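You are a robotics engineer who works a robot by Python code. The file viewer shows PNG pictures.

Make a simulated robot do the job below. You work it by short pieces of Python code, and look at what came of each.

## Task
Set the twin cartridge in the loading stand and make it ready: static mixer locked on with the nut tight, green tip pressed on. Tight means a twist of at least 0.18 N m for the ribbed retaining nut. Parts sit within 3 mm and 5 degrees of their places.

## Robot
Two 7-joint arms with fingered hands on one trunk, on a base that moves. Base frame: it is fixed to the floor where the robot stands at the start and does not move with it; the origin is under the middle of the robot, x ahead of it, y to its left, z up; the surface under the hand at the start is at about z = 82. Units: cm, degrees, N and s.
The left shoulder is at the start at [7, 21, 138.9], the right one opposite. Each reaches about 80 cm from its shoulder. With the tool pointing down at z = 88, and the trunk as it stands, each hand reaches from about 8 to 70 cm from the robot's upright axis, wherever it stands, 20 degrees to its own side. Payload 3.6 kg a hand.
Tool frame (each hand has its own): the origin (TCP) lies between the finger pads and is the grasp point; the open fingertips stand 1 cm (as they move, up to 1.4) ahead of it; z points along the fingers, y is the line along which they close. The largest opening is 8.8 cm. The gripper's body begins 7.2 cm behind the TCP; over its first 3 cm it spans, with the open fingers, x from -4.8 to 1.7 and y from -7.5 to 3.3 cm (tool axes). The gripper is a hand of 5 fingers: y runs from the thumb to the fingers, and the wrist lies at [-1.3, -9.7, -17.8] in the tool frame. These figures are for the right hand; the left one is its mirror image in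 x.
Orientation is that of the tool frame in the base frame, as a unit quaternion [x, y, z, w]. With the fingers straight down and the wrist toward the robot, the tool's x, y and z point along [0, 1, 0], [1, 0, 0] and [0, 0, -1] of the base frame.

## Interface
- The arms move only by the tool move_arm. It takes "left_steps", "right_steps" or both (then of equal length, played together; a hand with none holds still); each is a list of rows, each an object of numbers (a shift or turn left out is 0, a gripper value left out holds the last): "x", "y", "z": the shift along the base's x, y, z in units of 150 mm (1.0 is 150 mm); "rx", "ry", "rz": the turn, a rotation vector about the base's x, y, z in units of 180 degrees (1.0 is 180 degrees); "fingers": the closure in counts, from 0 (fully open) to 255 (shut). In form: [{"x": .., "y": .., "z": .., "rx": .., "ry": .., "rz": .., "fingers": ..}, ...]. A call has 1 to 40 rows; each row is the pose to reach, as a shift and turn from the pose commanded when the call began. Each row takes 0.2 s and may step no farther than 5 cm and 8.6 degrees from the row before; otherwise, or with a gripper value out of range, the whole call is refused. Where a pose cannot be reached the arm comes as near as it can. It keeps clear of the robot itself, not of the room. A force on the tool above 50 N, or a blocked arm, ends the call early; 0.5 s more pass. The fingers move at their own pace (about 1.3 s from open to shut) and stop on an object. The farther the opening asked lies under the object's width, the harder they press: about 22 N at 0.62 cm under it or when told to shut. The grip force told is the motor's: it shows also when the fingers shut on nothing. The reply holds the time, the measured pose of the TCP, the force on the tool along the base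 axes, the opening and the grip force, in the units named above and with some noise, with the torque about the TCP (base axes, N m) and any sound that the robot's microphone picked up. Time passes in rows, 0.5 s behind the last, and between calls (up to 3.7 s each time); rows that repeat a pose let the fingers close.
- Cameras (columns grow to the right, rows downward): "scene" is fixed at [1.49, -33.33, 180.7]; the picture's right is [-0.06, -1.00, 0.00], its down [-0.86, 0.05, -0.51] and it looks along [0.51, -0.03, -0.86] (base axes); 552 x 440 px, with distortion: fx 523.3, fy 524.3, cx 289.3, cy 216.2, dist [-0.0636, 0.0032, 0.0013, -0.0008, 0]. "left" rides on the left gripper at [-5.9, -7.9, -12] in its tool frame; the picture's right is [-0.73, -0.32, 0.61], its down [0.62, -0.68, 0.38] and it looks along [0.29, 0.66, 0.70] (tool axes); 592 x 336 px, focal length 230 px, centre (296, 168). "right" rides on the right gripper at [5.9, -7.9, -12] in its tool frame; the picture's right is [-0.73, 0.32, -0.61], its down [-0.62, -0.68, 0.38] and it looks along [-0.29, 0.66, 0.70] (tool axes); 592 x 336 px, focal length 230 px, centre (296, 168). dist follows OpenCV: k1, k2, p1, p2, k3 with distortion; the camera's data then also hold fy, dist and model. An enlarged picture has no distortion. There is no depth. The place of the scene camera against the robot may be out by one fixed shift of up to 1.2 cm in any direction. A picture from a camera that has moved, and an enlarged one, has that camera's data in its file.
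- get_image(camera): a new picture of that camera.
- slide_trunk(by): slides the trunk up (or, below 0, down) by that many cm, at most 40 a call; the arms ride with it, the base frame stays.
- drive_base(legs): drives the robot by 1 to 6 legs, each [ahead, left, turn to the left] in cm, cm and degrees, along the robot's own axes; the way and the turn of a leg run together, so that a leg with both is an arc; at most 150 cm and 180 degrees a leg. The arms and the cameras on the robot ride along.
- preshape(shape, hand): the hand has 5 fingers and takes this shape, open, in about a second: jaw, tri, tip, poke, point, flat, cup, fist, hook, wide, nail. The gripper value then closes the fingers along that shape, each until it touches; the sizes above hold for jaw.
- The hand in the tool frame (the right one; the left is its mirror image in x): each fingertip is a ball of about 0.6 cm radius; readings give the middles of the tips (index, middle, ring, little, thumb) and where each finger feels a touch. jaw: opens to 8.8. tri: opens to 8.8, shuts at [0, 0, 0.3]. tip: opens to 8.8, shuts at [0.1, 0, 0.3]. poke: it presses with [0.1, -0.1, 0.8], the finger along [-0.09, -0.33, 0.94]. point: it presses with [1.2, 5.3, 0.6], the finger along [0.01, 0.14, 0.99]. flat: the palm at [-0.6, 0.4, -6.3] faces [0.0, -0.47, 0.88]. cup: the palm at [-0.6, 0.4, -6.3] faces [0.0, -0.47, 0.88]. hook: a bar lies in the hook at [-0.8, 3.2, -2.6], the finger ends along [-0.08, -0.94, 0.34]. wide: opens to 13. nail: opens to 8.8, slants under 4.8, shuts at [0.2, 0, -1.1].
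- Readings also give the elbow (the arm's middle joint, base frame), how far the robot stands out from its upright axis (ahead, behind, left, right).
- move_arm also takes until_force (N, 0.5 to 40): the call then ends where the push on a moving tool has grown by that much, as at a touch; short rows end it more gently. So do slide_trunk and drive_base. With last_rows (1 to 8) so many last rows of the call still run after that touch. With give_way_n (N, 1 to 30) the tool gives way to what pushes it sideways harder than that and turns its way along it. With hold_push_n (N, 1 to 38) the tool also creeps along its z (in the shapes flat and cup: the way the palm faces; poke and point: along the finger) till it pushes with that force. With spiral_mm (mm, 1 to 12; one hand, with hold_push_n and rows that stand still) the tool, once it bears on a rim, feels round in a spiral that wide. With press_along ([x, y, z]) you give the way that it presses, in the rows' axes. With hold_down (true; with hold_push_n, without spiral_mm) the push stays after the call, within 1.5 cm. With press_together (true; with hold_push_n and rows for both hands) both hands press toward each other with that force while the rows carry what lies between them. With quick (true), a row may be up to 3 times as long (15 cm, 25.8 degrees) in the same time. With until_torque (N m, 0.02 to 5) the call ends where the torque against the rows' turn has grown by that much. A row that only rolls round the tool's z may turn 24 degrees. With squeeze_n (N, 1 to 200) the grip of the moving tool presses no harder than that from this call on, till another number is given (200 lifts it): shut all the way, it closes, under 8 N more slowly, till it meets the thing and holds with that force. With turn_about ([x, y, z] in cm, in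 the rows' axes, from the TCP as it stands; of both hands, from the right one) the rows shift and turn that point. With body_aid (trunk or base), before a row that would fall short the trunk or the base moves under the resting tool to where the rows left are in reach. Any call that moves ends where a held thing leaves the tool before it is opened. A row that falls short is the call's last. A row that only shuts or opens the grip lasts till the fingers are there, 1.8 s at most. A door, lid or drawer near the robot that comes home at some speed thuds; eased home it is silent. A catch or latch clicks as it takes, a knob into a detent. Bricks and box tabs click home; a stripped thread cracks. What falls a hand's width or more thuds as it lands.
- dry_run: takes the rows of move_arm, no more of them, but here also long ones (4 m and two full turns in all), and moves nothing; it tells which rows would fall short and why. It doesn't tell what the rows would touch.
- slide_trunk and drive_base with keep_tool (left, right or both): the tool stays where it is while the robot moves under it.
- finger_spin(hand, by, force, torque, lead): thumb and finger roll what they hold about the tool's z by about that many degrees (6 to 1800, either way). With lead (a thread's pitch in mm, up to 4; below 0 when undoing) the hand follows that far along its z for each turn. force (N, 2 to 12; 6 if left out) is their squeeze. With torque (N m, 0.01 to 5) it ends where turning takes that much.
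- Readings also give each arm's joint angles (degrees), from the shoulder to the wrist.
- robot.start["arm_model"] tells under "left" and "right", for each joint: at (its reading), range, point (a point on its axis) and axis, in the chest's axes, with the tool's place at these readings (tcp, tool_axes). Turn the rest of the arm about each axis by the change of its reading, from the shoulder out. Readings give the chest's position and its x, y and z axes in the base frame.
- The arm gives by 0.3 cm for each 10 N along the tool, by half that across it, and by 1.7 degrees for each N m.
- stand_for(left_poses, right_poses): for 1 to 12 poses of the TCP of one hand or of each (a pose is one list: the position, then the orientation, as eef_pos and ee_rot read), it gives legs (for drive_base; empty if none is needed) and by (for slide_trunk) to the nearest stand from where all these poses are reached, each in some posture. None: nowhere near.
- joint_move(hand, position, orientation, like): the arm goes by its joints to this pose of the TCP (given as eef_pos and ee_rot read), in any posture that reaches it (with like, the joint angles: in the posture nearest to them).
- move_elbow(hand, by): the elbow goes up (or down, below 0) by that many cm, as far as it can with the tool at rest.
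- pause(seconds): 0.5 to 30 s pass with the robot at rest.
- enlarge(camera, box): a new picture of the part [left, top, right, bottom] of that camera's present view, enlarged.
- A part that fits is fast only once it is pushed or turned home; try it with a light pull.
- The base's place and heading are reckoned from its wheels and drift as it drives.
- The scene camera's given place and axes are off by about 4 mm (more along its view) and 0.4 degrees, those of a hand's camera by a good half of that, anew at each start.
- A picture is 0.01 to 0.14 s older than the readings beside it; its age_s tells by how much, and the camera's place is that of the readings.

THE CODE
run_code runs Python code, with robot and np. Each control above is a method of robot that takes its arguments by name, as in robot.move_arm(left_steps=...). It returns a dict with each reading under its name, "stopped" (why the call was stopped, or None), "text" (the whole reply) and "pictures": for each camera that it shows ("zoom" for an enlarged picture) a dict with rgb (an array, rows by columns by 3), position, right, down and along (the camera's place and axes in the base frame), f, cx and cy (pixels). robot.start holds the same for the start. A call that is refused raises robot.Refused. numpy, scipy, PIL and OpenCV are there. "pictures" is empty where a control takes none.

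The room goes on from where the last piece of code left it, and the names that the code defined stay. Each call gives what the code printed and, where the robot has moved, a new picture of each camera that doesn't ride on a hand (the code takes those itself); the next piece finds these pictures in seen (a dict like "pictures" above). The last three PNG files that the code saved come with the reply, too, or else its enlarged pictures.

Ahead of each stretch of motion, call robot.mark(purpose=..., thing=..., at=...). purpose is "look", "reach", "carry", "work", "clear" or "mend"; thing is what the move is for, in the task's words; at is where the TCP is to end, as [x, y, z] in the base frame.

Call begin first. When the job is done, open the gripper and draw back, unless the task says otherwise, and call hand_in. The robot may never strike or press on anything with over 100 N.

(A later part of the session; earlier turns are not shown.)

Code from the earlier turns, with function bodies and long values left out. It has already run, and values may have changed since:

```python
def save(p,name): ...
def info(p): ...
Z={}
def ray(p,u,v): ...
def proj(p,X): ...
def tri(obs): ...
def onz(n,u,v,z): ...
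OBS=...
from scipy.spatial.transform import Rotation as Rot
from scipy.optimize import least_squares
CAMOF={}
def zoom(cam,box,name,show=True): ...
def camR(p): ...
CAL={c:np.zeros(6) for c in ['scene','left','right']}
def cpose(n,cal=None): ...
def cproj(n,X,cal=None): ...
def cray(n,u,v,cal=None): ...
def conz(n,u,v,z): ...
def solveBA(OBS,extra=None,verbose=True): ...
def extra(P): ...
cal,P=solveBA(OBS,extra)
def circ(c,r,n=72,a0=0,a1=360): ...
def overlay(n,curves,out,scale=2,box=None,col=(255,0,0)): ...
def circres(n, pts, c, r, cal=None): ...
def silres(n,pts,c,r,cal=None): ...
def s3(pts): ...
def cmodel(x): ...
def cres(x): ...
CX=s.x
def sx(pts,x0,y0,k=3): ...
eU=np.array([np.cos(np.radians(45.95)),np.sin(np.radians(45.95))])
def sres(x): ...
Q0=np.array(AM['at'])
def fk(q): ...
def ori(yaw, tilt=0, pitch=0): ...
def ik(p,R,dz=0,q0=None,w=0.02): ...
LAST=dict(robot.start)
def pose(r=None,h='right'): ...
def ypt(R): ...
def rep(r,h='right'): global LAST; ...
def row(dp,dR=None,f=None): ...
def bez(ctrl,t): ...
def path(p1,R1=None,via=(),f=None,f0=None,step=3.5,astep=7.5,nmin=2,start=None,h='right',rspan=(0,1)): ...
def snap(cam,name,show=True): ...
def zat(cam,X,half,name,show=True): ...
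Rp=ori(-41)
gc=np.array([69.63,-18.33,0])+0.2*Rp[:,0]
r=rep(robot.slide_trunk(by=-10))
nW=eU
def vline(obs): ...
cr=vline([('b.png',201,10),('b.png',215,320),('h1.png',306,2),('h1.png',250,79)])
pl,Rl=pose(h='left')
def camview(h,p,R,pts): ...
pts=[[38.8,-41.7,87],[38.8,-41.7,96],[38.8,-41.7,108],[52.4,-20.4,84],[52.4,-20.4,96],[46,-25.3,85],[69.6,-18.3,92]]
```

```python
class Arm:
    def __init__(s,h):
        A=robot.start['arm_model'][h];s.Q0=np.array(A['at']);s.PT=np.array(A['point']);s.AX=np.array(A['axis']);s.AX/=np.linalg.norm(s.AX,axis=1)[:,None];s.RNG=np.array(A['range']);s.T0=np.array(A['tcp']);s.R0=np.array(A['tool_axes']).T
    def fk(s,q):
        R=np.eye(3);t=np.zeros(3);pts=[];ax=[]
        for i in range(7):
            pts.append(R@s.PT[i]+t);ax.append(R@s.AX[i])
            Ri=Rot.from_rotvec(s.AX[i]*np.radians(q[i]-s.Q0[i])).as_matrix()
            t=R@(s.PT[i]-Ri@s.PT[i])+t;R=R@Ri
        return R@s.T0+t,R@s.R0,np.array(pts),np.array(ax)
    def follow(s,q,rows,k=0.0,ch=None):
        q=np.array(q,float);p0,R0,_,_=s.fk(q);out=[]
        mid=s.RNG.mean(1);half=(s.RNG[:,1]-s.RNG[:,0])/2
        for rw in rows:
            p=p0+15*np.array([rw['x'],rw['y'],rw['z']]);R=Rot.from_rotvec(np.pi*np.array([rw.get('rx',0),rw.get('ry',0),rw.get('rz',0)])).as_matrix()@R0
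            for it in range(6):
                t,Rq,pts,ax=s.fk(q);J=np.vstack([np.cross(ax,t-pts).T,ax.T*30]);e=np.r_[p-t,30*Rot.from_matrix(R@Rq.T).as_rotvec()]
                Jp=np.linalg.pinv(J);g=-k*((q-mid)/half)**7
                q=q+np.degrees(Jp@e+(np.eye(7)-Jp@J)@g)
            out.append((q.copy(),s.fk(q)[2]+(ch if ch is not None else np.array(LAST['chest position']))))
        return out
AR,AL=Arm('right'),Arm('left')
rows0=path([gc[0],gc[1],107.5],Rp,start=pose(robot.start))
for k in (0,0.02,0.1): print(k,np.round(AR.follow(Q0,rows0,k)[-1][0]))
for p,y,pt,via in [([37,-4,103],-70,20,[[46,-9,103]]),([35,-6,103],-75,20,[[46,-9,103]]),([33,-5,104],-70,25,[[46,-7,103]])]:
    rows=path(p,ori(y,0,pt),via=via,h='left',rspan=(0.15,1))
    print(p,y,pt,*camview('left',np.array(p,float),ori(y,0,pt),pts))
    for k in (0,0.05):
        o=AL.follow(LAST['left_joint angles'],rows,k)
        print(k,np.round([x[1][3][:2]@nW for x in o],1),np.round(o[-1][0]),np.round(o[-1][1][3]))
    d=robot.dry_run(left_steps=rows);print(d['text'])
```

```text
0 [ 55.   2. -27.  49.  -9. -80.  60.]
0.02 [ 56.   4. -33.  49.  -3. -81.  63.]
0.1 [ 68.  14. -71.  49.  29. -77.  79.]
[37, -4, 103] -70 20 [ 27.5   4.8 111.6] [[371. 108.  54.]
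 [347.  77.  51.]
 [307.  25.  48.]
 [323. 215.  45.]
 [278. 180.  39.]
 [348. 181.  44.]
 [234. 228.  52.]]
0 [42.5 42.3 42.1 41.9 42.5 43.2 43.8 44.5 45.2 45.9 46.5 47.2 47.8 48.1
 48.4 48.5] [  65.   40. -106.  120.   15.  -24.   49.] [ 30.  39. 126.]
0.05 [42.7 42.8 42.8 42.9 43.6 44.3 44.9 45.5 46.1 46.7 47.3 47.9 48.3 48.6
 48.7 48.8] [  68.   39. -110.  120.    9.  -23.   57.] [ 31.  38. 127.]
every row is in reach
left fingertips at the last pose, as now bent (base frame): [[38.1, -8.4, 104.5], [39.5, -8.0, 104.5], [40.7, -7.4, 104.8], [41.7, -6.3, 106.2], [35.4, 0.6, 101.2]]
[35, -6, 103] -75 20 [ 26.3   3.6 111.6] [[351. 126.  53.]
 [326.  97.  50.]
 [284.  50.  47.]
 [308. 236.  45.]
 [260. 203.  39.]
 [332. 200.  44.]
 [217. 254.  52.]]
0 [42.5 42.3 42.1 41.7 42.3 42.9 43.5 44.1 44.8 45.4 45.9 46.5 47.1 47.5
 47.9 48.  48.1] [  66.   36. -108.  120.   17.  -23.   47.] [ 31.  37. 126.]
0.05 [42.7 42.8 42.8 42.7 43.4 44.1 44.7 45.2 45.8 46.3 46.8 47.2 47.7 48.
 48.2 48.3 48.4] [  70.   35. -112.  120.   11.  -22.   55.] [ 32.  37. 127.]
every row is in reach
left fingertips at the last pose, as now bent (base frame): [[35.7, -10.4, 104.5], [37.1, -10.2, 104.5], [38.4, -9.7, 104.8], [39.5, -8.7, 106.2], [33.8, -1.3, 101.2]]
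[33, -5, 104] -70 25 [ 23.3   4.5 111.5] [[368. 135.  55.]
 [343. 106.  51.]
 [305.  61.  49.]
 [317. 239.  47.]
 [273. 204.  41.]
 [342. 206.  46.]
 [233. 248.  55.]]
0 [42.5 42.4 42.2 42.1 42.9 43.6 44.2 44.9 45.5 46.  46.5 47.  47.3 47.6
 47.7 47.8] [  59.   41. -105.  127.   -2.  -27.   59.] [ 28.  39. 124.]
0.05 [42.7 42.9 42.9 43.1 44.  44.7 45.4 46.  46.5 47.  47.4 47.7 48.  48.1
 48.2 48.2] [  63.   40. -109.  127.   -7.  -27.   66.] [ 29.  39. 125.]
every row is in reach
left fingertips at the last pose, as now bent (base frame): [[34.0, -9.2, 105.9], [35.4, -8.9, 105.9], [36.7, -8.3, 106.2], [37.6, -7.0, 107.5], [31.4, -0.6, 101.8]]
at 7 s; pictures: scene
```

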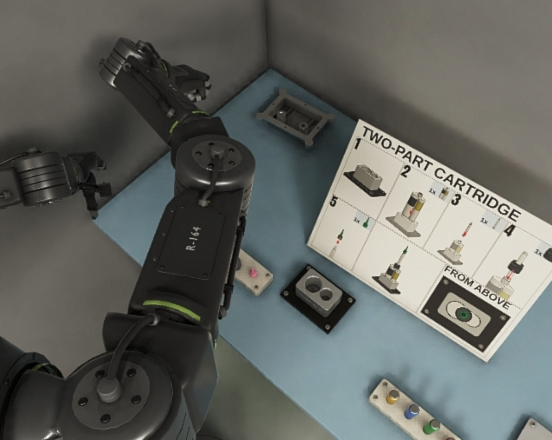

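```python
def ikarm(A,p,R,q0,ch,elb=None):
    mid=A.RNG.mean(1);half=(A.RNG[:,1]-A.RNG[:,0])/2
    def f(q):
        t,Rq,pts,_=A.fk(q)
        r=[t+ch-p,Rot.from_matrix(Rq@R.T).as_rotvec()*30,0.1*((q-mid)/half)**3]
        if elb is not None: r.append([0.05*((pts[3]+ch)[1]-elb)])
        return np.concatenate(r)
    s=least_squares(f,np.clip(q0,A.RNG[:,0]+2.1,A.RNG[:,1]-2.1),bounds=(A.RNG[:,0]+2,A.RNG[:,1]-2));return s.x,np.linalg.norm(s.fun[:6])
ch=np.array(LAST['chest position']);ql=np.array(LAST['left_joint angles'])
for p,y,pt,ey in [([32,-3,103],-68,20,30),([32,-3,103],-68,20,34),([33,-3,101],-70,25,30)]:
    q,e=ikarm(AL,np.array(p,float),ori(y,0,pt),np.array([0,15,-40,120,0,-50,50.]),ch,ey)
    print(p,np.round(q),round(e,2),*camview('left',np.array(p,float),ori(y,0,pt),pts))
    for u in np.linspace(0,1,6):
        t,R_,ps,_=AL.fk(ql+(q-ql)*u);print('  ',np.round(t+ch),'elbow',np.round(ps[3]+ch),round((ps[3]+ch)[:2]@nW,1),'wrist',np.round(ps[5]+ch))
```

```text
[32, -3, 103] [ -6.  20. -35. 129.  38. -60. -27.] 0.0 [ 22.2   5.5 111.6] [[356. 114.  56.]
 [332.  85.  53.]
 [293.  38.  50.]
 [307. 215.  49.]
 [264. 182.  43.]
 [330. 183.  47.]
 [227. 225.  57.]]
   [ 54.  -2. 103.] elbow [ 34.  26. 123.] 42.5 wrist [ 44.  -1. 121.]
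   [ 46.  -6. 101.] elbow [ 30.  27. 118.] 40.3 wrist [ 40.  -0. 119.]
   [ 40.  -7. 100.] elbow [ 25.  28. 113.] 37.3 wrist [ 37.   1. 118.]
   [ 36.  -8. 101.] elbow [ 19.  28. 110.] 33.8 wrist [ 34.   4. 118.]
   [ 34.  -6. 102.] elbow [ 13.  29. 108.] 30.0 wrist [ 31.   8. 117.]
   [ 32.  -3. 103.] elbow [  6.  30. 108.] 26.0 wrist [ 27.  12. 116.]
[32, -3, 103] [  1.  29. -44. 129.  37. -53. -16.] 0.0 [ 22.2   5.5 111.6] [[356. 114.  56.]
 [332.  85.  53.]
 [293.  38.  50.]
 [307. 215.  49.]
 [264. 182.  43.]
 [330. 183.  47.]
 [227. 225.  57.]]
   [ 54.  -2. 103.] elbow [ 34.  26. 123.] 42.5 wrist [ 44.  -1. 121.]
   [ 47.  -5. 100.] elbow [ 30.  28. 118.] 41.1 wrist [ 40.   0. 119.]
   [ 41.  -6. 100.] elbow [ 26.  29. 115.] 39.1 wrist [ 37.   3. 118.]
   [ 37.  -6. 100.] elbow [ 21.  31. 112.] 36.8 wrist [ 34.   5. 117.]
   [ 34.  -5. 101.] elbow [ 15.  32. 110.] 34.1 wrist [ 31.   8. 116.]
   [ 32.  -3. 103.] elbow [ 10.  34. 110.] 31.4 wrist [ 27.  12. 116.]
[33, -3, 101] [ -8.  20. -31. 123.  48. -53. -40.] 0.0 [ 23.3   6.5 108.5] [[360. 121.  55.]
 [335.  92.  52.]
 [297.  46.  51.]
 [309. 222.  47.]
 [264. 186.  42.]
 [333. 190.  46.]
 [226. 233.  55.]]
   [ 54.  -2. 103.] elbow [ 34.  26. 123.] 42.5 wrist [ 44.  -1. 121.]
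   [ 46.  -6. 100.] elbow [ 30.  27. 118.] 40.2 wrist [ 40.  -0. 119.]
   [ 40.  -8. 100.] elbow [ 25.  28. 113.] 37.1 wrist [ 38.   2. 117.]
   [ 36.  -8. 100.] elbow [ 19.  28. 110.] 33.5 wrist [ 35.   5. 116.]
   [ 34.  -6. 101.] elbow [ 12.  29. 108.] 29.5 wrist [ 32.   8. 114.]
   [ 33.  -3. 101.] elbow [  6.  30. 108.] 25.4 wrist [ 29.  13. 113.]
at 7 s; pictures: none, as the robot has not moved
```

```python
robot.mark(purpose='mend',thing='left arm clear of the wall',at=[32,-3,103])
r=robot.joint_move(hand='left',position=[32,-3,103],orientation=Rot.from_matrix(ori(-68,0,20)).as_quat().tolist(),like=[0,28,-43,129,37,-54,-17])
rep(r,'left');print(r['text'])
snap('left','h3l.png');snap('right','h3.png')
```

```text
t 7.7 stopped stopped (left hand): the arm was blocked; the commanded pose is now the measured one pos [ 52.65  -2.73 102.29] ypt [-2.11  0.06 -1.22] F [-0.7, 0.4, -0.2] T [0.01, 0.01, 0.02] w 8.78 grip 0.0 q [59.5, 15.4, -83.9, 92.1, 25.6, -79.2, 77.1]
time_s: 7.7
left_eef_pos: [52.65, -2.73, 102.29]
left_ee_rot: [0.72, 0.694, -0.007, -0.008]
left_wrist_force: [-0.7, 0.4, -0.2]
left_torque: [0.01, 0.01, 0.02]
left_gripper_width: 8.78
left_finger_force: 0.0
left_shape: jaw
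left_fingertips: [[-0.5, 4.91, 0.22], [0.87, 5.01, 0.32], [2.29, 5.06, 0.0], [3.54, 4.81, -1.62], [-0.06, -5.03, 0.07]]
left_joint angles: [59.5, 15.4, -83.9, 92.1, 25.6, -79.2, 77.1]
left_elbow: [33.43, 26.38, 122.42]
right_eef_pos: [69.7, -17.97, 106.16]
right_ee_rot: [0.91, 0.415, -0.003, 0.004]
right_wrist_force: [-1.2, 0.9, 0.8]
right_torque: [0.01, -0.02, 0.02]
right_gripper_width: 8.63
right_finger_force: 0.2
right_shape: tri
right_fingertips: [[0.73, 4.97, 0.14], [-0.65, 4.95, 0.24], [-2.08, -0.61, -4.67], [-3.01, -0.64, -5.18], [0.01, -4.97, 0.13]]
right_joint angles: [70.9, 15.3, -77.8, 50.4, 34.3, -76.1, 81.7]
right_elbow: [35.98, -26.48, 128.26]
the left forearm leant on something, up to 17 N
trunk travel left (down, up): [-91.2, 2.8]
robot x, y, heading: [-0.0, 0.19, -0.1]
stands out: [74.8, 26.7, 32.4, 33.7]
chest position: [0.19, -0.02, 137.59]
chest axes: [[1.0, 0.0001, -0.0023], [-0.0001, 1.0, 0.0006], [0.0023, -0.0006, 1.0]]
stops so far: 2
stopped (left hand): the arm was blocked; the commanded pose is now the measured one
at 8 s; pictures: scene, h3l.png, h3.png
```

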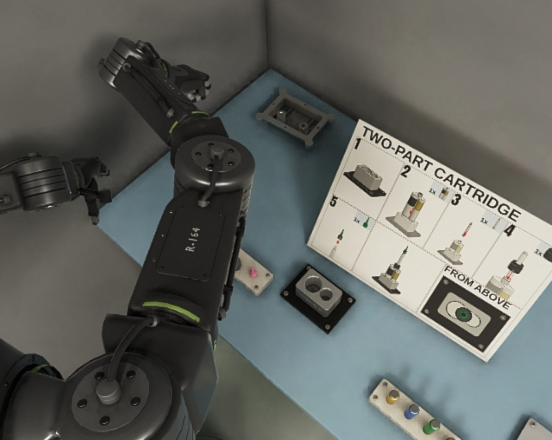

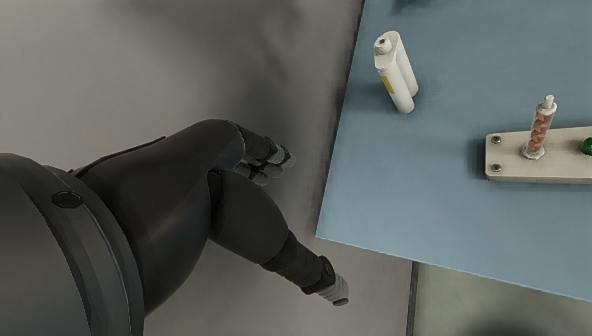

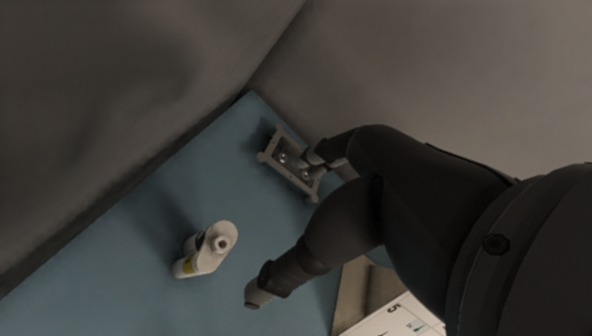

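```python
r=robot.pause(seconds=0.5);rep(r,'left');print(r['text'])
```

```text
t 8.2 stopped None pos [ 52.66  -2.74 102.3 ] ypt [-2.11  0.06 -1.22] F [-0.2, -0.2, 0.7] T [-0.01, -0.03, -0.01] w 8.78 grip 0.2 q [59.5, 15.4, -83.9, 92.1, 25.6, -79.2, 77.1]
time_s: 8.2
left_eef_pos: [52.66, -2.74, 102.3]
left_ee_rot: [0.72, 0.694, -0.007, -0.008]
left_wrist_force: [-0.2, -0.2, 0.7]
left_mean force: [0.02, -0.14, 0.07]
left_torque: [-0.01, -0.03, -0.01]
left_gripper_width: 8.78
left_finger_force: 0.2
left_shape: jaw
left_fingertips: [[-0.5, 4.91, 0.22], [0.87, 5.01, 0.32], [2.29, 5.06, 0.0], [3.54, 4.81, -1.62], [-0.06, -5.03, 0.07]]
left_joint angles: [59.5, 15.4, -83.9, 92.1, 25.6, -79.2, 77.1]
left_elbow: [33.43, 26.38, 122.42]
right_eef_pos: [69.71, -17.96, 106.17]
right_ee_rot: [0.91, 0.415, -0.003, 0.004]
right_wrist_force: [0.3, 0.6, 0.2]
right_mean force: [-0.11, 0.14, -0.28]
right_torque: [0.03, -0.01, 0.02]
right_gripper_width: 8.63
right_finger_force: 0.1
right_shape: tri
right_fingertips: [[0.73, 4.97, 0.14], [-0.65, 4.95, 0.24], [-2.08, -0.61, -4.67], [-3.01, -0.64, -5.18], [0.01, -4.97, 0.13]]
right_joint angles: [70.9, 15.3, -77.8, 50.3, 34.3, -76.1, 81.7]
right_elbow: [35.98, -26.48, 128.26]
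the left forearm leant on something, up to 5 N
trunk travel left (down, up): [-91.2, 2.8]
robot x, y, heading: [-0.0, 0.19, -0.1]
stands out: [74.8, 26.7, 32.4, 33.7]
chest position: [0.19, -0.01, 137.59]
chest axes: [[1.0, 0.0001, -0.0022], [-0.0001, 1.0, 0.0005], [0.0022, -0.0005, 1.0]]
stops so far: 2
at 8 s; pictures: scene
```

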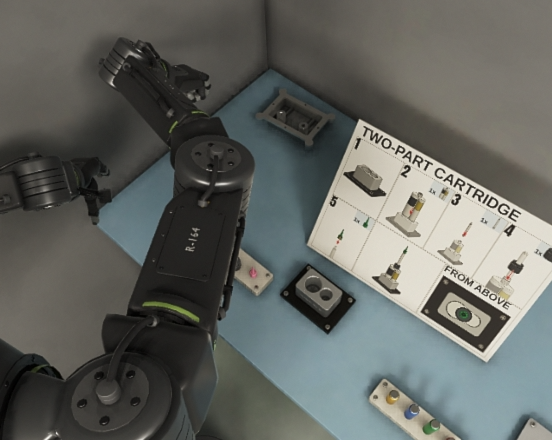

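```python
r=robot.joint_move(hand='left',position=[32,-3,103],orientation=Rot.from_matrix(ori(-68,0,20)).as_quat().tolist(),like=[-6,20,-35,129,38,-60,-27])
rep(r,'left');print(r['text'])
snap('left','h3l.png');snap('right','h3.png')
```

```text
t 9.2 stopped stopped (left hand): the arm was blocked; the commanded pose is now the measured one pos [ 51.68  -3.3  102.09] ypt [-4.61 -0.66 -2.32] F [-0.1, 0.2, 0.7] T [-0.01, 0.02, -0.04] w 8.78 grip 0.0 q [58.1, 15.7, -82.9, 93.1, 26.1, -78.4, 74.8]
time_s: 9.2
left_eef_pos: [51.68, -3.3, 102.09]
left_ee_rot: [0.735, 0.678, -0.018, -0.011]
left_wrist_force: [-0.1, 0.2, 0.7]
left_torque: [-0.01, 0.02, -0.04]
left_gripper_width: 8.78
left_finger_force: 0.0
left_shape: jaw
left_fingertips: [[-0.5, 4.91, 0.22], [0.87, 5.01, 0.32], [2.29, 5.06, 0.0], [3.54, 4.81, -1.62], [-0.06, -5.03, 0.07]]
left_joint angles: [58.1, 15.7, -82.9, 93.1, 26.1, -78.4, 74.8]
left_elbow: [33.05, 26.34, 121.99]
right_eef_pos: [69.56, -18.15, 106.14]
right_ee_rot: [0.91, 0.415, -0.004, 0.003]
right_wrist_force: [0.2, -0.1, -0.6]
right_torque: [-0.01, 0.0, 0.0]
right_gripper_width: 8.63
right_finger_force: 0.1
right_shape: tri
right_fingertips: [[0.73, 4.97, 0.14], [-0.65, 4.95, 0.24], [-2.08, -0.61, -4.67], [-3.01, -0.64, -5.18], [0.01, -4.97, 0.13]]
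right_joint angles: [70.9, 15.2, -77.8, 50.2, 34.3, -76.0, 81.7]
right_elbow: [35.73, -26.4, 128.46]
the left forearm leant on something, up to 18 N
trunk travel left (down, up): [-91.3, 2.7]
robot x, y, heading: [-0.0, 0.18, -0.1]
stands out: [74.8, 26.7, 32.4, 33.7]
chest position: [0.28, -0.21, 137.68]
chest axes: [[1.0, 0.0, -0.0019], [0.0, 1.0, 0.0015], [0.0019, -0.0015, 1.0]]
stops so far: 3
stopped (left hand): the arm was blocked; the commanded pose is now the measured one
at 9 s; pictures: scene, h3l.png, h3.png
```

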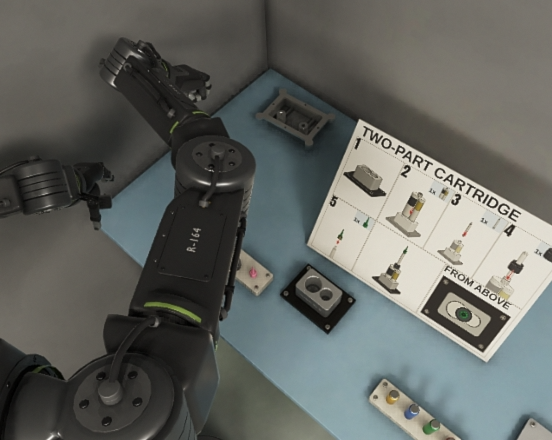

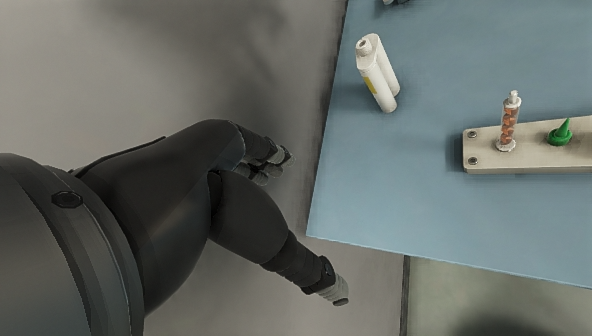

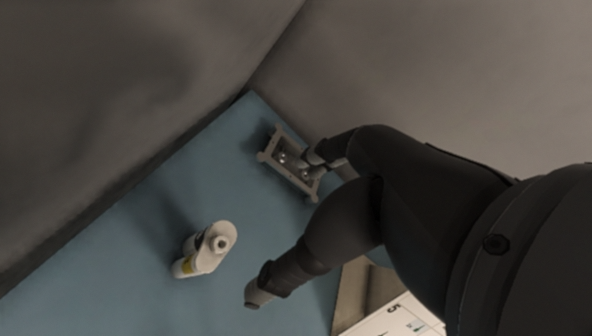

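```python
r=robot.pause(seconds=0.5);rep(r,'left');print([l for l in r['text'].split('\n') if 'lean' in l or 'chest' in l or 'elbow' in l])
zoom('scene',[0,90,150,260],'a.png')
```

```text
t 9.7 stopped None pos [ 51.68  -3.3  102.1 ] ypt [-4.61 -0.66 -2.32] F [0.1, 0.1, 0.5] T [-0.01, 0.01, -0.02] w 8.78 grip 0.1 q [58.1, 15.7, -82.9, 93.1, 26.1, -78.4, 74.8]
['left_elbow: [32.94, 26.61, 121.7]', 'right_elbow: [35.73, -26.4, 128.46]', 'the left forearm leant on something, up to 7 N', 'chest position: [0.28, -0.2, 137.68]', 'chest axes: [[1.0, 0.0001, -0.0019], [-0.0001, 1.0, 0.0015], [0.0019, -0.0015, 1.0]]']
at 10 s; pictures: scene, a.png
```

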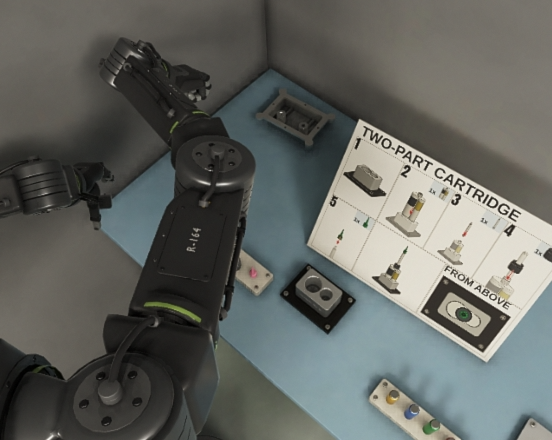

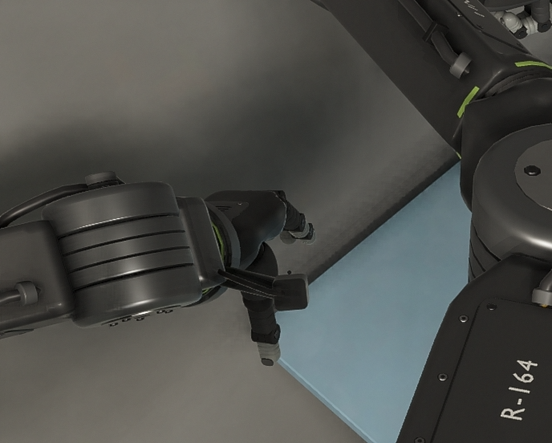

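```python
ql=np.array(LAST['left_joint angles']);ch=np.array(LAST['chest position'])
qt=ql+[-2,-7,0,0,0,0,0]
t0,R0l,ps0,_=AL.fk(ql);t1,R1l,ps1,_=AL.fk(qt);pl,Rl=pose(h='left')
pt_=pl+t1-t0;Rt=R1l@R0l.T@Rl
print(pt_,'elbow',ps1[3]+ch,(ps1[3]+ch)[:2]@nW,'wrist',ps1[5]+ch)
robot.mark(purpose='mend',thing='left arm clear of the wall',at=pt_.round(1).tolist())
r=robot.joint_move(hand='left',position=pt_.tolist(),orientation=Rot.from_matrix(Rt).as_quat().tolist(),like=qt.tolist())
rep(r,'left');print([l for l in r['text'].split('\n') if 'lean' in l or 'chest' in l or 'elbow' in l])
```

```text
[ 47.61180785 -10.0100222  102.45259589] elbow [ 32.78850292  22.78135217 120.86533024] 39.17109900861647 wrist [ 39.53862145  -5.69907062 120.74030017]
t 11.7 stopped None pos [ 47.51  -9.98 102.42] ypt [-10.57  -4.68  -3.88] F [-0.2, -0.2, -0.2] T [0.0, -0.03, 0.01] w 8.78 grip 0.1 q [61.2, 9.1, -88.7, 93.5, 29.8, -76.2, 79.8]
['left_elbow: [34.25, 23.07, 122.8]', 'right_elbow: [35.69, -26.23, 128.27]', 'the left forearm leant on something, up to 15 N', 'chest position: [0.47, -0.07, 137.78]', 'chest axes: [[1.0, 0.0, -0.0036], [0.0, 1.0, 0.0006], [0.0036, -0.0006, 1.0]]']
at 12 s; pictures: scene
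```

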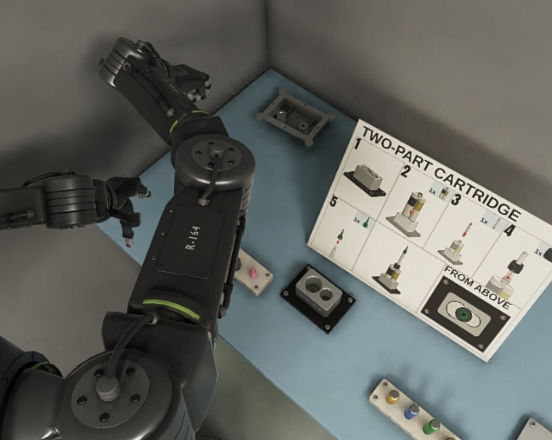

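```python
ql=np.array(LAST['left_joint angles']);ch=np.array(LAST['chest position']);q=np.array([-6,20,-35,129,38,-60,-27.])
for u in np.linspace(0,1,9):
    t,R_,ps,_=AL.fk(ql+(q-ql)*u);print('  ',np.round(t+ch),'elbow',np.round(ps[3]+ch),round((ps[3]+ch)[:2]@nW,1),'wrist',np.round(ps[5]+ch))
r=robot.pause(seconds=0.5);rep(r,'left');L_=[l for l in r['text'].split('\n') if 'lean' in l];print(L_,r['left_elbow'])
if not L_:
    robot.mark(purpose='mend',thing='left arm clear of the wall',at=[32,-3,103])
    r=robot.joint_move(hand='left',position=[32,-3,103],orientation=Rot.from_matrix(ori(-68,0,20)).as_quat().tolist(),like=q.tolist())
    rep(r,'left');print([l for l in r['text'].split('\n') if 'lean' in l or 'chest' in l or 'elbow' in l])
    snap('left','h3l.png')
```

```text
[ 47. -10. 103.] elbow [ 34.  23. 123.] 40.4 wrist [ 40.  -6. 121.]
   [ 43. -11. 102.] elbow [ 32.  24. 120.] 39.4 wrist [ 38.  -5. 120.]
   [ 40. -12. 102.] elbow [ 29.  25. 116.] 38.0 wrist [ 36.  -4. 120.]
   [ 37. -12. 102.] elbow [ 26.  25. 114.] 36.4 wrist [ 35.  -2. 120.]
   [ 35. -12. 103.] elbow [ 23.  26. 112.] 34.6 wrist [ 34.   0. 119.]
   [ 34. -10. 103.] elbow [ 19.  27. 110.] 32.6 wrist [ 32.   3. 118.]
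   [ 33.  -9. 103.] elbow [ 15.  28. 109.] 30.5 wrist [ 31.   6. 118.]
   [ 33.  -6. 103.] elbow [ 11.  29. 108.] 28.3 wrist [ 29.   8. 117.]
   [ 32.  -3. 103.] elbow [  7.  30. 108.] 26.1 wrist [ 28.  11. 116.]
t 12.2 stopped None pos [ 47.7  -10.03 102.42] ypt [-10.57  -4.68  -3.88] F [0.2, -0.7, 0.2] T [0.03, 0.03, -0.01] w 8.78 grip 0.1 q [61.3, 9.0, -88.7, 93.4, 29.9, -76.1, 79.6]
[] [33.99, 22.96, 123.15]
t 14.5 stopped None pos [ 31.96  -3.04 103.09] ypt [-67.76  -0.07  20.06] F [-0.4, -0.5, -0.8] T [0.01, 0.0, -0.03] w 8.78 grip 0.1 q [-5.3, 21.9, -35.9, 129.6, 38.0, -58.4, -25.3]
['left_elbow: [6.38, 30.89, 108.45]', 'right_elbow: [35.74, -26.0, 128.29]', 'chest position: [0.26, -0.0, 137.66]', 'chest axes: [[1.0, 0.0, -0.0027], [0.0, 1.0, 0.0001], [0.0027, -0.0001, 1.0]]']
at 14 s; pictures: scene, h3l.png
```

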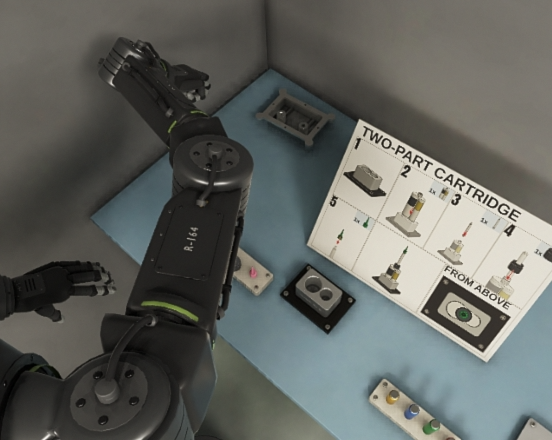

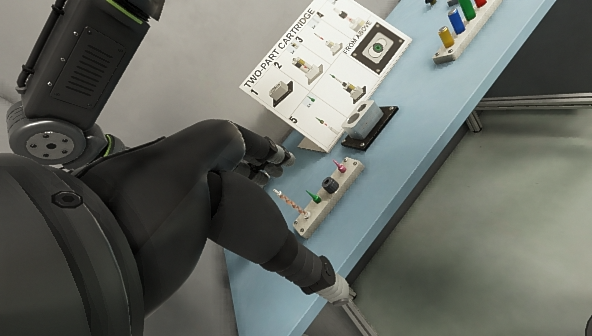

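```python
zat('left',[49,-24,86],48,'l3t.png');zat('left',[38.8,-41.7,85],30,'l3s.png')
zat('right',[69.6,-18.3,89],35,'h3c.png',show=False)
robot.mark(purpose='reach',thing='twin cartridge',at=[69.76,-18.18,90.6])
r=rep(robot.slide_trunk(by=-9));print([l for l in r['text'].split('\n') if 'lean' in l or 'chest' in l or 'elbow' in l])
zat('right',[69.6,-18.3,90],60,'h4c.png')
```

```text
t 16.1 stopped None pos [ 69.71 -17.89  97.18] ypt [-40.97  -0.56   0.12] F [0.0, 0.5, 0.1] T [0.04, 0.02, -0.02] w 8.63 grip 0.0 q [70.9, 15.1, -77.6, 50.0, 34.1, -76.0, 81.5]
['left_elbow: [6.69, 30.69, 99.25]', 'right_elbow: [36.09, -26.48, 119.55]', 'chest position: [0.26, 0.07, 128.61]', 'chest axes: [[1.0, 0.0, -0.0029], [0.0, 1.0, 0.0001], [0.0029, -0.0001, 1.0]]']
at 16 s; pictures: scene, l3t.png, l3s.png, h4c.png
```

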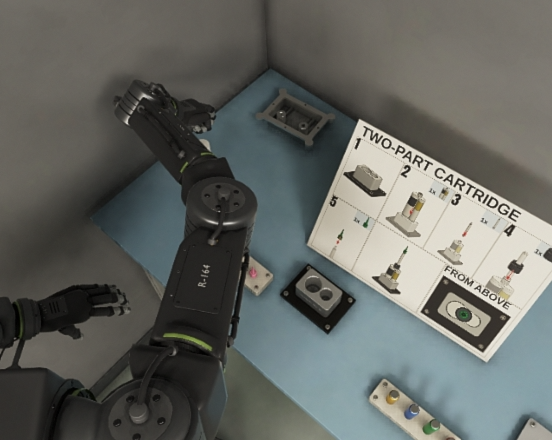

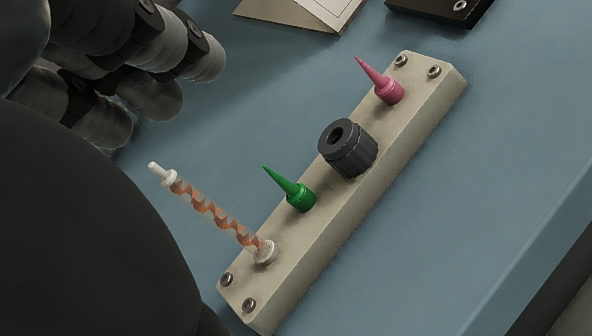

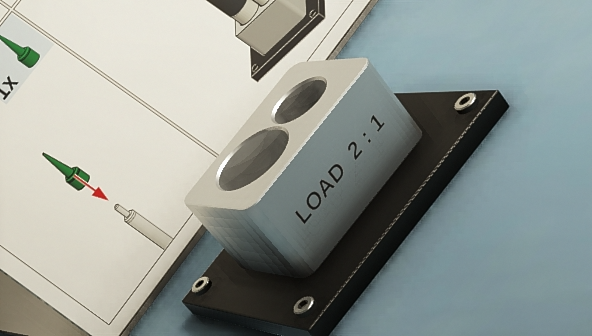

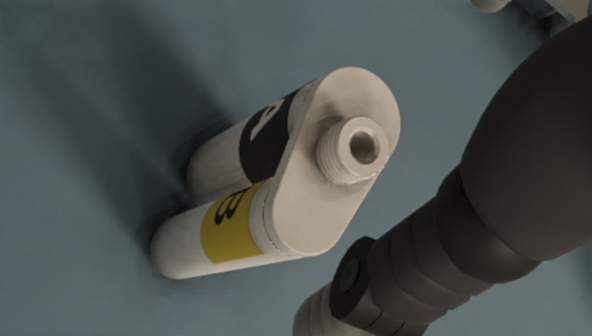

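```python
for k,uv in dict(mixtop=(152,165),green=(263,167),pink=(355,57),nut=(335,135),scr1=(248,304),scr2=(226,279),scr3=(434,71),scr4=(401,60),mixfl=(264,252)).items(): OBS[k].append(('l3t.png',*uv))
for k,uv in dict(ss1=(303,304),ss2=(465,101),ss4=(201,284),hsmall=(299,100)).items(): OBS[k].append(('l3s.png',*uv))
OBS['hlarge']=[('l3s.png',252,159),('rs.png',*sx([(474,326)],130,0)[0]),('ss2.png',239,152)]
OBS['cart'].append(('h4c.png',363,148))
OBS['cart'].append(('lc1.png',217,101))
print([ (k,np.round(cproj(o[-1][0],P[k])-o[-1][1:],1).tolist()) for k,o in OBS.items() if k in P and o[-1][0] in('l3t.png','l3s.png')],cproj('h4c.png',P['cart']))
_tri=tri
def solveBA(OBS,extra=None,verbose=True,P0=None,spose=(0.04,0.08)):
    keys=list(OBS);P0=P0 or {}
    X0=[P0[k] if k in P0 else tri(OBS[k])[0] for k in keys]
    grp={}
    for k in keys:
        for n,u,v in OBS[k]:
            if CAMOF[n]!='scene': grp.setdefault((CAMOF[n],tuple(np.round(np.array(Z[n]['position'])/0.001).astype(int))),[]).append(n)
    G=list(grp);gi={n:i for i,g in enumerate(G) for n in grp[g]};nk=len(keys)
    x0=np.concatenate([CAL['scene'],CAL['left'],CAL['right'],np.ravel(X0),np.zeros(6*len(G))])
    bypic={}
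    for i,k in enumerate(keys):
        for n,u,v in OBS[k]: bypic.setdefault(n,[]).append((i,u,v))
    def un(x): return {c:x[6*i:6*i+6] for i,c in enumerate(['scene','left','right'])},x[18:18+3*nk].reshape(-1,3),x[18+3*nk:].reshape(-1,6)
    def res(x):
        cal,X,D=un(x);r=[cal['scene'][:3]/0.8,cal['scene'][3:]/0.3,cal['left'][:3]/0.15,cal['left'][3:]/0.2,cal['right'][:3]/0.15,cal['right'][3:]/0.2,(D[:,:3]/spose[0]).ravel(),(D[:,3:]/spose[1]).ravel()]
        for n,L in bypic.items():
            L=np.array(L);c=CAMOF[n];s=max(1.0,0.22*Z[n]['f']/(523 if c=='scene' else 230))
            cc={c:cal[c]+(D[gi[n]] if n in gi else 0)}
            r.append(((cproj(n,X[L[:,0].astype(int)],cc)-L[:,1:])/s).ravel())
        if extra: r.append(np.array(extra(dict(zip(keys,X)))))
        return np.concatenate(r)
    s=least_squares(res,x0,loss='soft_l1',f_scale=2)
    cal,X,D=un(s.x);Pn=dict(zip(keys,X));sd=np.sqrt(np.diag(np.linalg.inv(s.jac.T@s.jac)))
    if verbose:
        print('cost',round(s.cost,1),{c:np.round(v,2).tolist() for c,v in cal.items()})
        for g,d in zip(G,D): print(' ',sorted(set(grp[g])),np.round(d,2))
        for i,k in enumerate(keys):
            if verbose is True or k in verbose: print(k,np.round(Pn[k],2),'sd',np.round(sd[18+3*i:21+3*i],2),[np.round(cproj(n,Pn[k],{CAMOF[n]:cal[CAMOF[n]]+(D[gi[n]] if n in gi else 0)})-[u,v],1).tolist() for n,u,v in OBS[k]])
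    return cal,Pn
def extra(P):
    r=[(P['scr%d'%i][2]-P['scr1'][2])/0.02 for i in (2,3,4)]+[(P['ss%d'%i][2]-P['ss1'][2])/0.02 for i in (2,3,4)]
    r+=list((P['mixtop'][:2]-P['mixfl'][:2])/0.05)+[(P['corner'][2]-P['farcorner'][2])/0.05,(P['green'][2]-P['pink'][2])/0.05]
    r+=[(P['ss1'][2]-P['corner'][2]-0.9)/0.3,(P['hsmall'][2]-P['hlarge'][2])/0.02,(P['b1'][2]-P['b2'][2])/0.5]
    return r
cal,P=solveBA(OBS,extra,P0=P);CAL.update(cal)
s=least_squares(cres,CX,loss='soft_l1');print(np.round(s.x,2));CX=s.x
c,L,S,R1,R2,zc,zn,rn,zb=cmodel(CX)
cur=[circ([*L,zc],R1),circ([*S,zc],R2),circ([*L,zb],R1),circ([*S,zb],R2),circ([*c,zn],rn),circ([*c,zn],0.42)]
overlay('h4c.png',cur,'a.png')
```

```text
[('mixtop', [-1.6, 0.6]), ('mixfl', [-0.2, 0.2]), ('green', [-1.1, -1.3]), ('nut', [-2.1, -4.3]), ('pink', [-1.6, -1.4]), ('scr1', [-1.3, 0.7]), ('scr2', [-1.8, -0.3]), ('scr3', [-2.2, -0.2]), ('scr4', [-2.2, -0.1]), ('ss1', [-1.8, 2.6]), ('ss2', [-3.1, 3.0]), ('ss4', [-3.9, 2.6]), ('hsmall', [-0.9, 8.4])] [364.054802   144.30880916]
cost 18.2 {'scene': [0.54, 0.73, -0.53, -0.17, -0.0, 0.22], 'left': [0.05, -0.03, 0.02, -0.2, -0.11, -0.07], 'right': [-0.1, -0.12, -0.05, 0.18, 0.17, 0.03]}
  ['l1.png', 'l2.png', 'lb.png', 'lc1.png', 'lh.png'] [ 0.   -0.   -0.   -0.03  0.01  0.  ]
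  ['r1.png', 'r2.png', 'r4.png', 'rb.png', 'rs.png'] [-0.01 -0.   -0.    0.02  0.02  0.  ]
  ['l3s.png', 'l3t.png'] [-0.   -0.    0.   -0.   -0.03 -0.02]
  ['h4c.png'] [ 0.   -0.01  0.    0.01  0.    0.  ]
mixtop [ 52.43 -20.29  93.32] sd [0.08 0.08 0.13] [[-0.6, 1.2], [0.2, 0.0], [0.2, -0.2], [-0.3, 0.3]]
mixfl [ 52.4  -20.28  84.11] sd [0.08 0.08 0.15] [[0.5, -0.0], [-0.4, -1.6], [-1.4, 0.2], [0.8, -0.1]]
green [ 49.97 -23.2   87.65] sd [0.09 0.09 0.14] [[0.3, -1.1], [-0.3, 0.0], [0.4, -0.1]]
nut [ 46.2  -25.14  86.09] sd [0.09 0.09 0.15] [[-1.9, 0.1], [0.5, 0.4], [0.1, -0.3]]
pink [ 43.98 -28.96  87.65] sd [0.09 0.09 0.15] [[-1.0, -0.7], [0.1, 0.7], [0.2, -0.2]]
cart [ 69.55 -18.24  93.95] sd [0.09 0.08 0.15] [[0.1, 1.0], [-0.2, 1.1], [-0.8, 0.3], [0.0, -0.1], [0.6, -1.7]]
scr1 [ 53.17 -17.1   83.92] sd [0.08 0.08 0.14] [[0.4, -0.9], [0.2, 0.7], [0.7, 0.0], [0.1, 0.6]]
scr2 [ 55.63 -19.47  83.92] sd [0.09 0.09 0.15] [[0.1, 0.5], [0.5, -0.2], [-0.4, -0.3]]
scr3 [ 41.17 -29.45  83.92] sd [0.09 0.1  0.15] [[-0.2, 0.2], [0.1, 0.2], [-0.4, -0.1]]
scr4 [ 43.61 -31.81  83.92] sd [0.09 0.1  0.15] [[-0.1, -0.0], [-0.2, 0.5], [-0.4, -0.1]]
ss1 [ 39.85 -35.3   83.21] sd [0.09 0.1  0.16] [[0.2, -0.3], [-0.2, -0.1], [0.4, 0.1]]
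ss2 [ 32.49 -42.89  83.21] sd [0.1  0.12 0.16] [[0.2, -0.1], [-0.2, 0.2], [-0.3, 0.2]]
ss3 [ 37.67 -47.91  83.21] sd [0.1  0.13 0.16] [[0.3, -0.4], [-0.5, 0.1]]
ss4 [ 45.04 -40.28  83.2 ] sd [0.1  0.11 0.16] [[0.4, -0.0], [-0.7, 0.5], [-1.2, 0.1]]
hsmall [ 37.53 -42.84  87.12] sd [0.09 0.11 0.16] [[-0.0, -0.2], [-0.0, 0.3], [0.1, 0.3]]
corner [60.41  6.59 82.17] sd [0.16 0.14 0.27] [[-0.1, -0.1], [0.2, 0.0]]
farcorner [103.19 -34.8   82.17] sd [0.35 0.14 0.27] [[0.3, 0.1], [-0.1, -0.3]]
b1 [ 84.84 -36.7   85.1 ] sd [0.28 0.12 0.27] [[0.2, -0.1], [-0.3, -0.1]]
b2 [ 80.9  -41.73  85.06] sd [0.28 0.13 0.28] [[0.3, -0.0], [-0.3, -0.3]]
ear [ 84.82 -31.43  84.83] sd [0.17 0.12 0.19] [[-1.1, 0.2], [2.8, 0.1], [0.4, 0.5]]
sheetTL [ 62.11 -49.97 108.47] sd [0.15 0.11 0.15] [[0.7, 0.2], [-0.3, -0.5]]
hlarge [ 39.69 -40.55  87.12] sd [0.09 0.1  0.16] [[0.6, -0.5], [0.3, -0.8], [0.1, 0.7]]
[ 69.63 -18.24 -41.13   1.39   1.77   1.61   1.17  92.49  93.9    0.83
  82.02]
at 16 s; pictures: a.png
```

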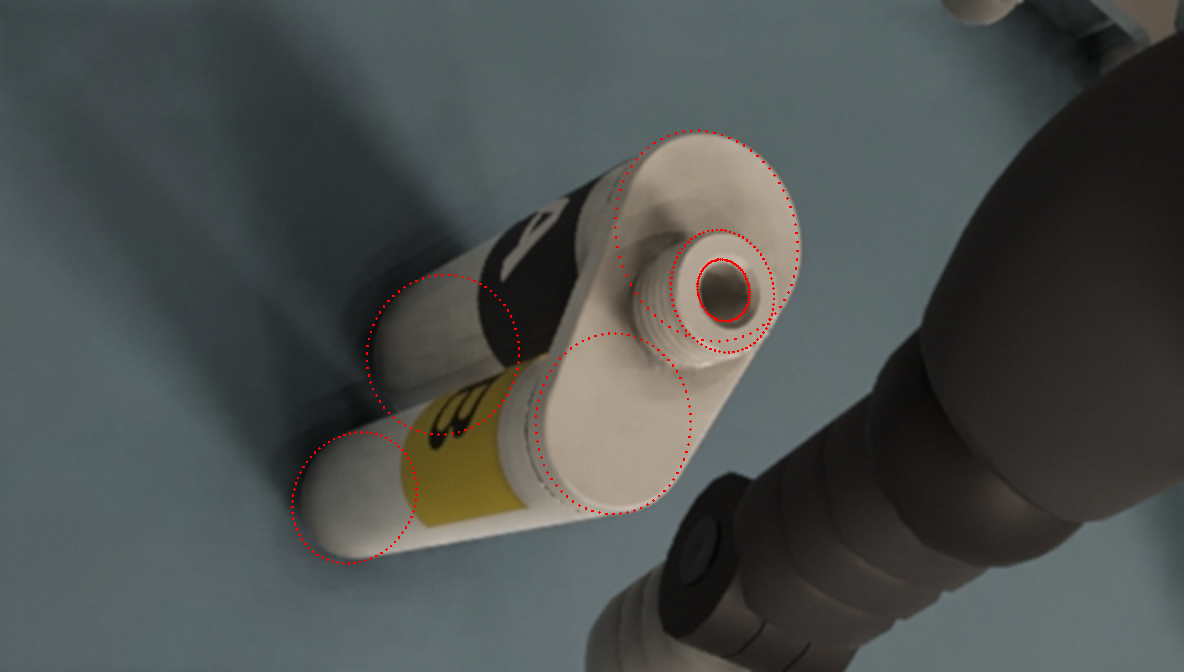

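```python
def W(w): return float(np.clip((8.7-w)/8.7*255,0,255))
Rp=ori(-41.1)
r=rep(robot.move_arm(right_steps=path([69.56,-18.26,91.3],Rp,via=[[69.56,-18.26,95]],f=W(7.6),f0=0,step=1.6)));print(r['right_fingertips'])
snap('right','h5.png')
```

```text
t 17.8 stopped None pos [ 69.51 -18.24  91.23] ypt [-40.71   0.21   0.1 ] F [-0.5, -0.3, -0.7] T [-0.04, -0.03, -0.02] w 7.66 grip 0.1 q [66.0, 11.5, -77.8, 40.9, 31.2, -67.4, 82.3]
[[0.68, 4.36, 0.25], [-0.68, 4.44, 0.24], [-2.03, -0.69, -4.59], [-3.1, -0.66, -5.27], [0.01, -4.66, 0.21]]
at 18 s; pictures: scene, h5.png
```

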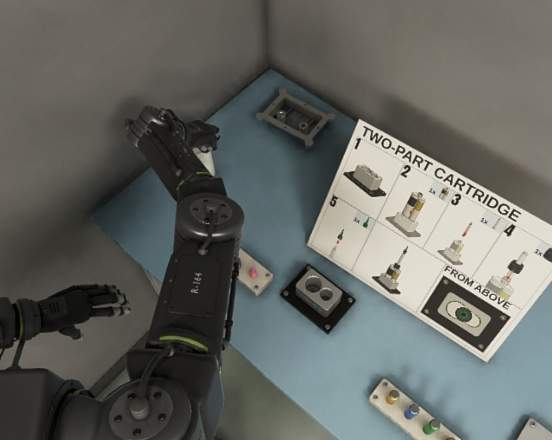

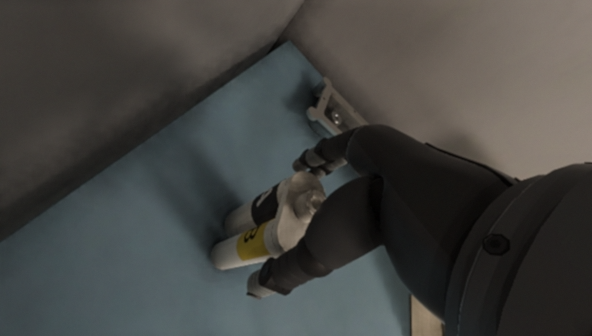

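```python
zat('right',[69.6,-18.3,88],65,'h5c.png',show=False)
r=rep(robot.move_arm(right_steps=[{'fingers':W(6.6)},{'fingers':W(5.9)},{'fingers':W(5.0)},{'fingers':W(5.0)}],squeeze_n=15));print(r['text'])
zat('right',[69.6,-18.3,88],65,'h6c.png')
overlay('h5c.png',cur,'a.png');overlay('h6c.png',cur,'b.png')
```

```text
t 20.1 stopped None pos [ 69.53 -18.26  91.23] ypt [-40.71   0.21   0.1 ] F [0.2, 0.2, 1.2] T [0.0, -0.03, 0.03] w 5.39 grip 9.2 q [66.0, 11.5, -77.8, 40.9, 31.1, -67.4, 82.4]
time_s: 20.1
left_eef_pos: [32.05, -2.93, 94.0]
left_ee_rot: [0.966, 0.19, 0.031, 0.171]
left_wrist_force: [-0.4, -0.1, -0.7]
left_mean force: [0.09, 0.11, 0.08]
left_torque: [-0.01, 0.01, -0.01]
left_gripper_width: 8.78
left_finger_force: 0.2
left_shape: jaw
left_fingertips: [[-0.5, 4.91, 0.22], [0.87, 5.01, 0.32], [2.29, 5.06, 0.0], [3.54, 4.81, -1.62], [-0.06, -5.03, 0.07]]
left_joint angles: [-5.3, 21.9, -35.9, 129.7, 37.9, -58.6, -25.1]
left_elbow: [6.63, 30.81, 99.55]
right_eef_pos: [69.53, -18.26, 91.23]
right_ee_rot: [0.909, 0.417, 0.002, 0.0]
right_wrist_force: [0.2, 0.2, 1.2]
right_mean force: [-0.17, 0.15, -0.08]
right_torque: [0.0, -0.03, 0.03]
right_gripper_width: 5.39
right_finger_force: 9.2
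right_shape: tri
right_fingertips: [[0.82, 3.33, 0.42], [-0.77, 3.27, 0.31], [-2.09, -0.49, -5.43], [-3.14, -0.51, -5.78], [0.01, -3.27, 0.31]]
right_touch: [[0.63, 2.84, 0.41], [-0.74, 2.88, 0.3], -, -, [0.03, -2.97, 0.29]]
right_joint angles: [66.0, 11.5, -77.8, 40.9, 31.1, -67.4, 82.4]
right_elbow: [35.02, -24.3, 116.7]
right joints allow a turn about the tool's z of: [10.0, -70.0]
trunk travel left (down, up): [-82.3, 11.7]
robot x, y, heading: [-0.0, 0.19, -0.1]
stands out: [74.2, 26.7, 38.0, 31.4]
chest position: [0.23, 0.07, 128.61]
chest axes: [[1.0, 0.0, -0.0026], [0.0, 1.0, 0.0], [0.0026, 0.0, 1.0]]
stops so far: 3
at 20 s; pictures: scene, h6c.png, a.png, b.png
```

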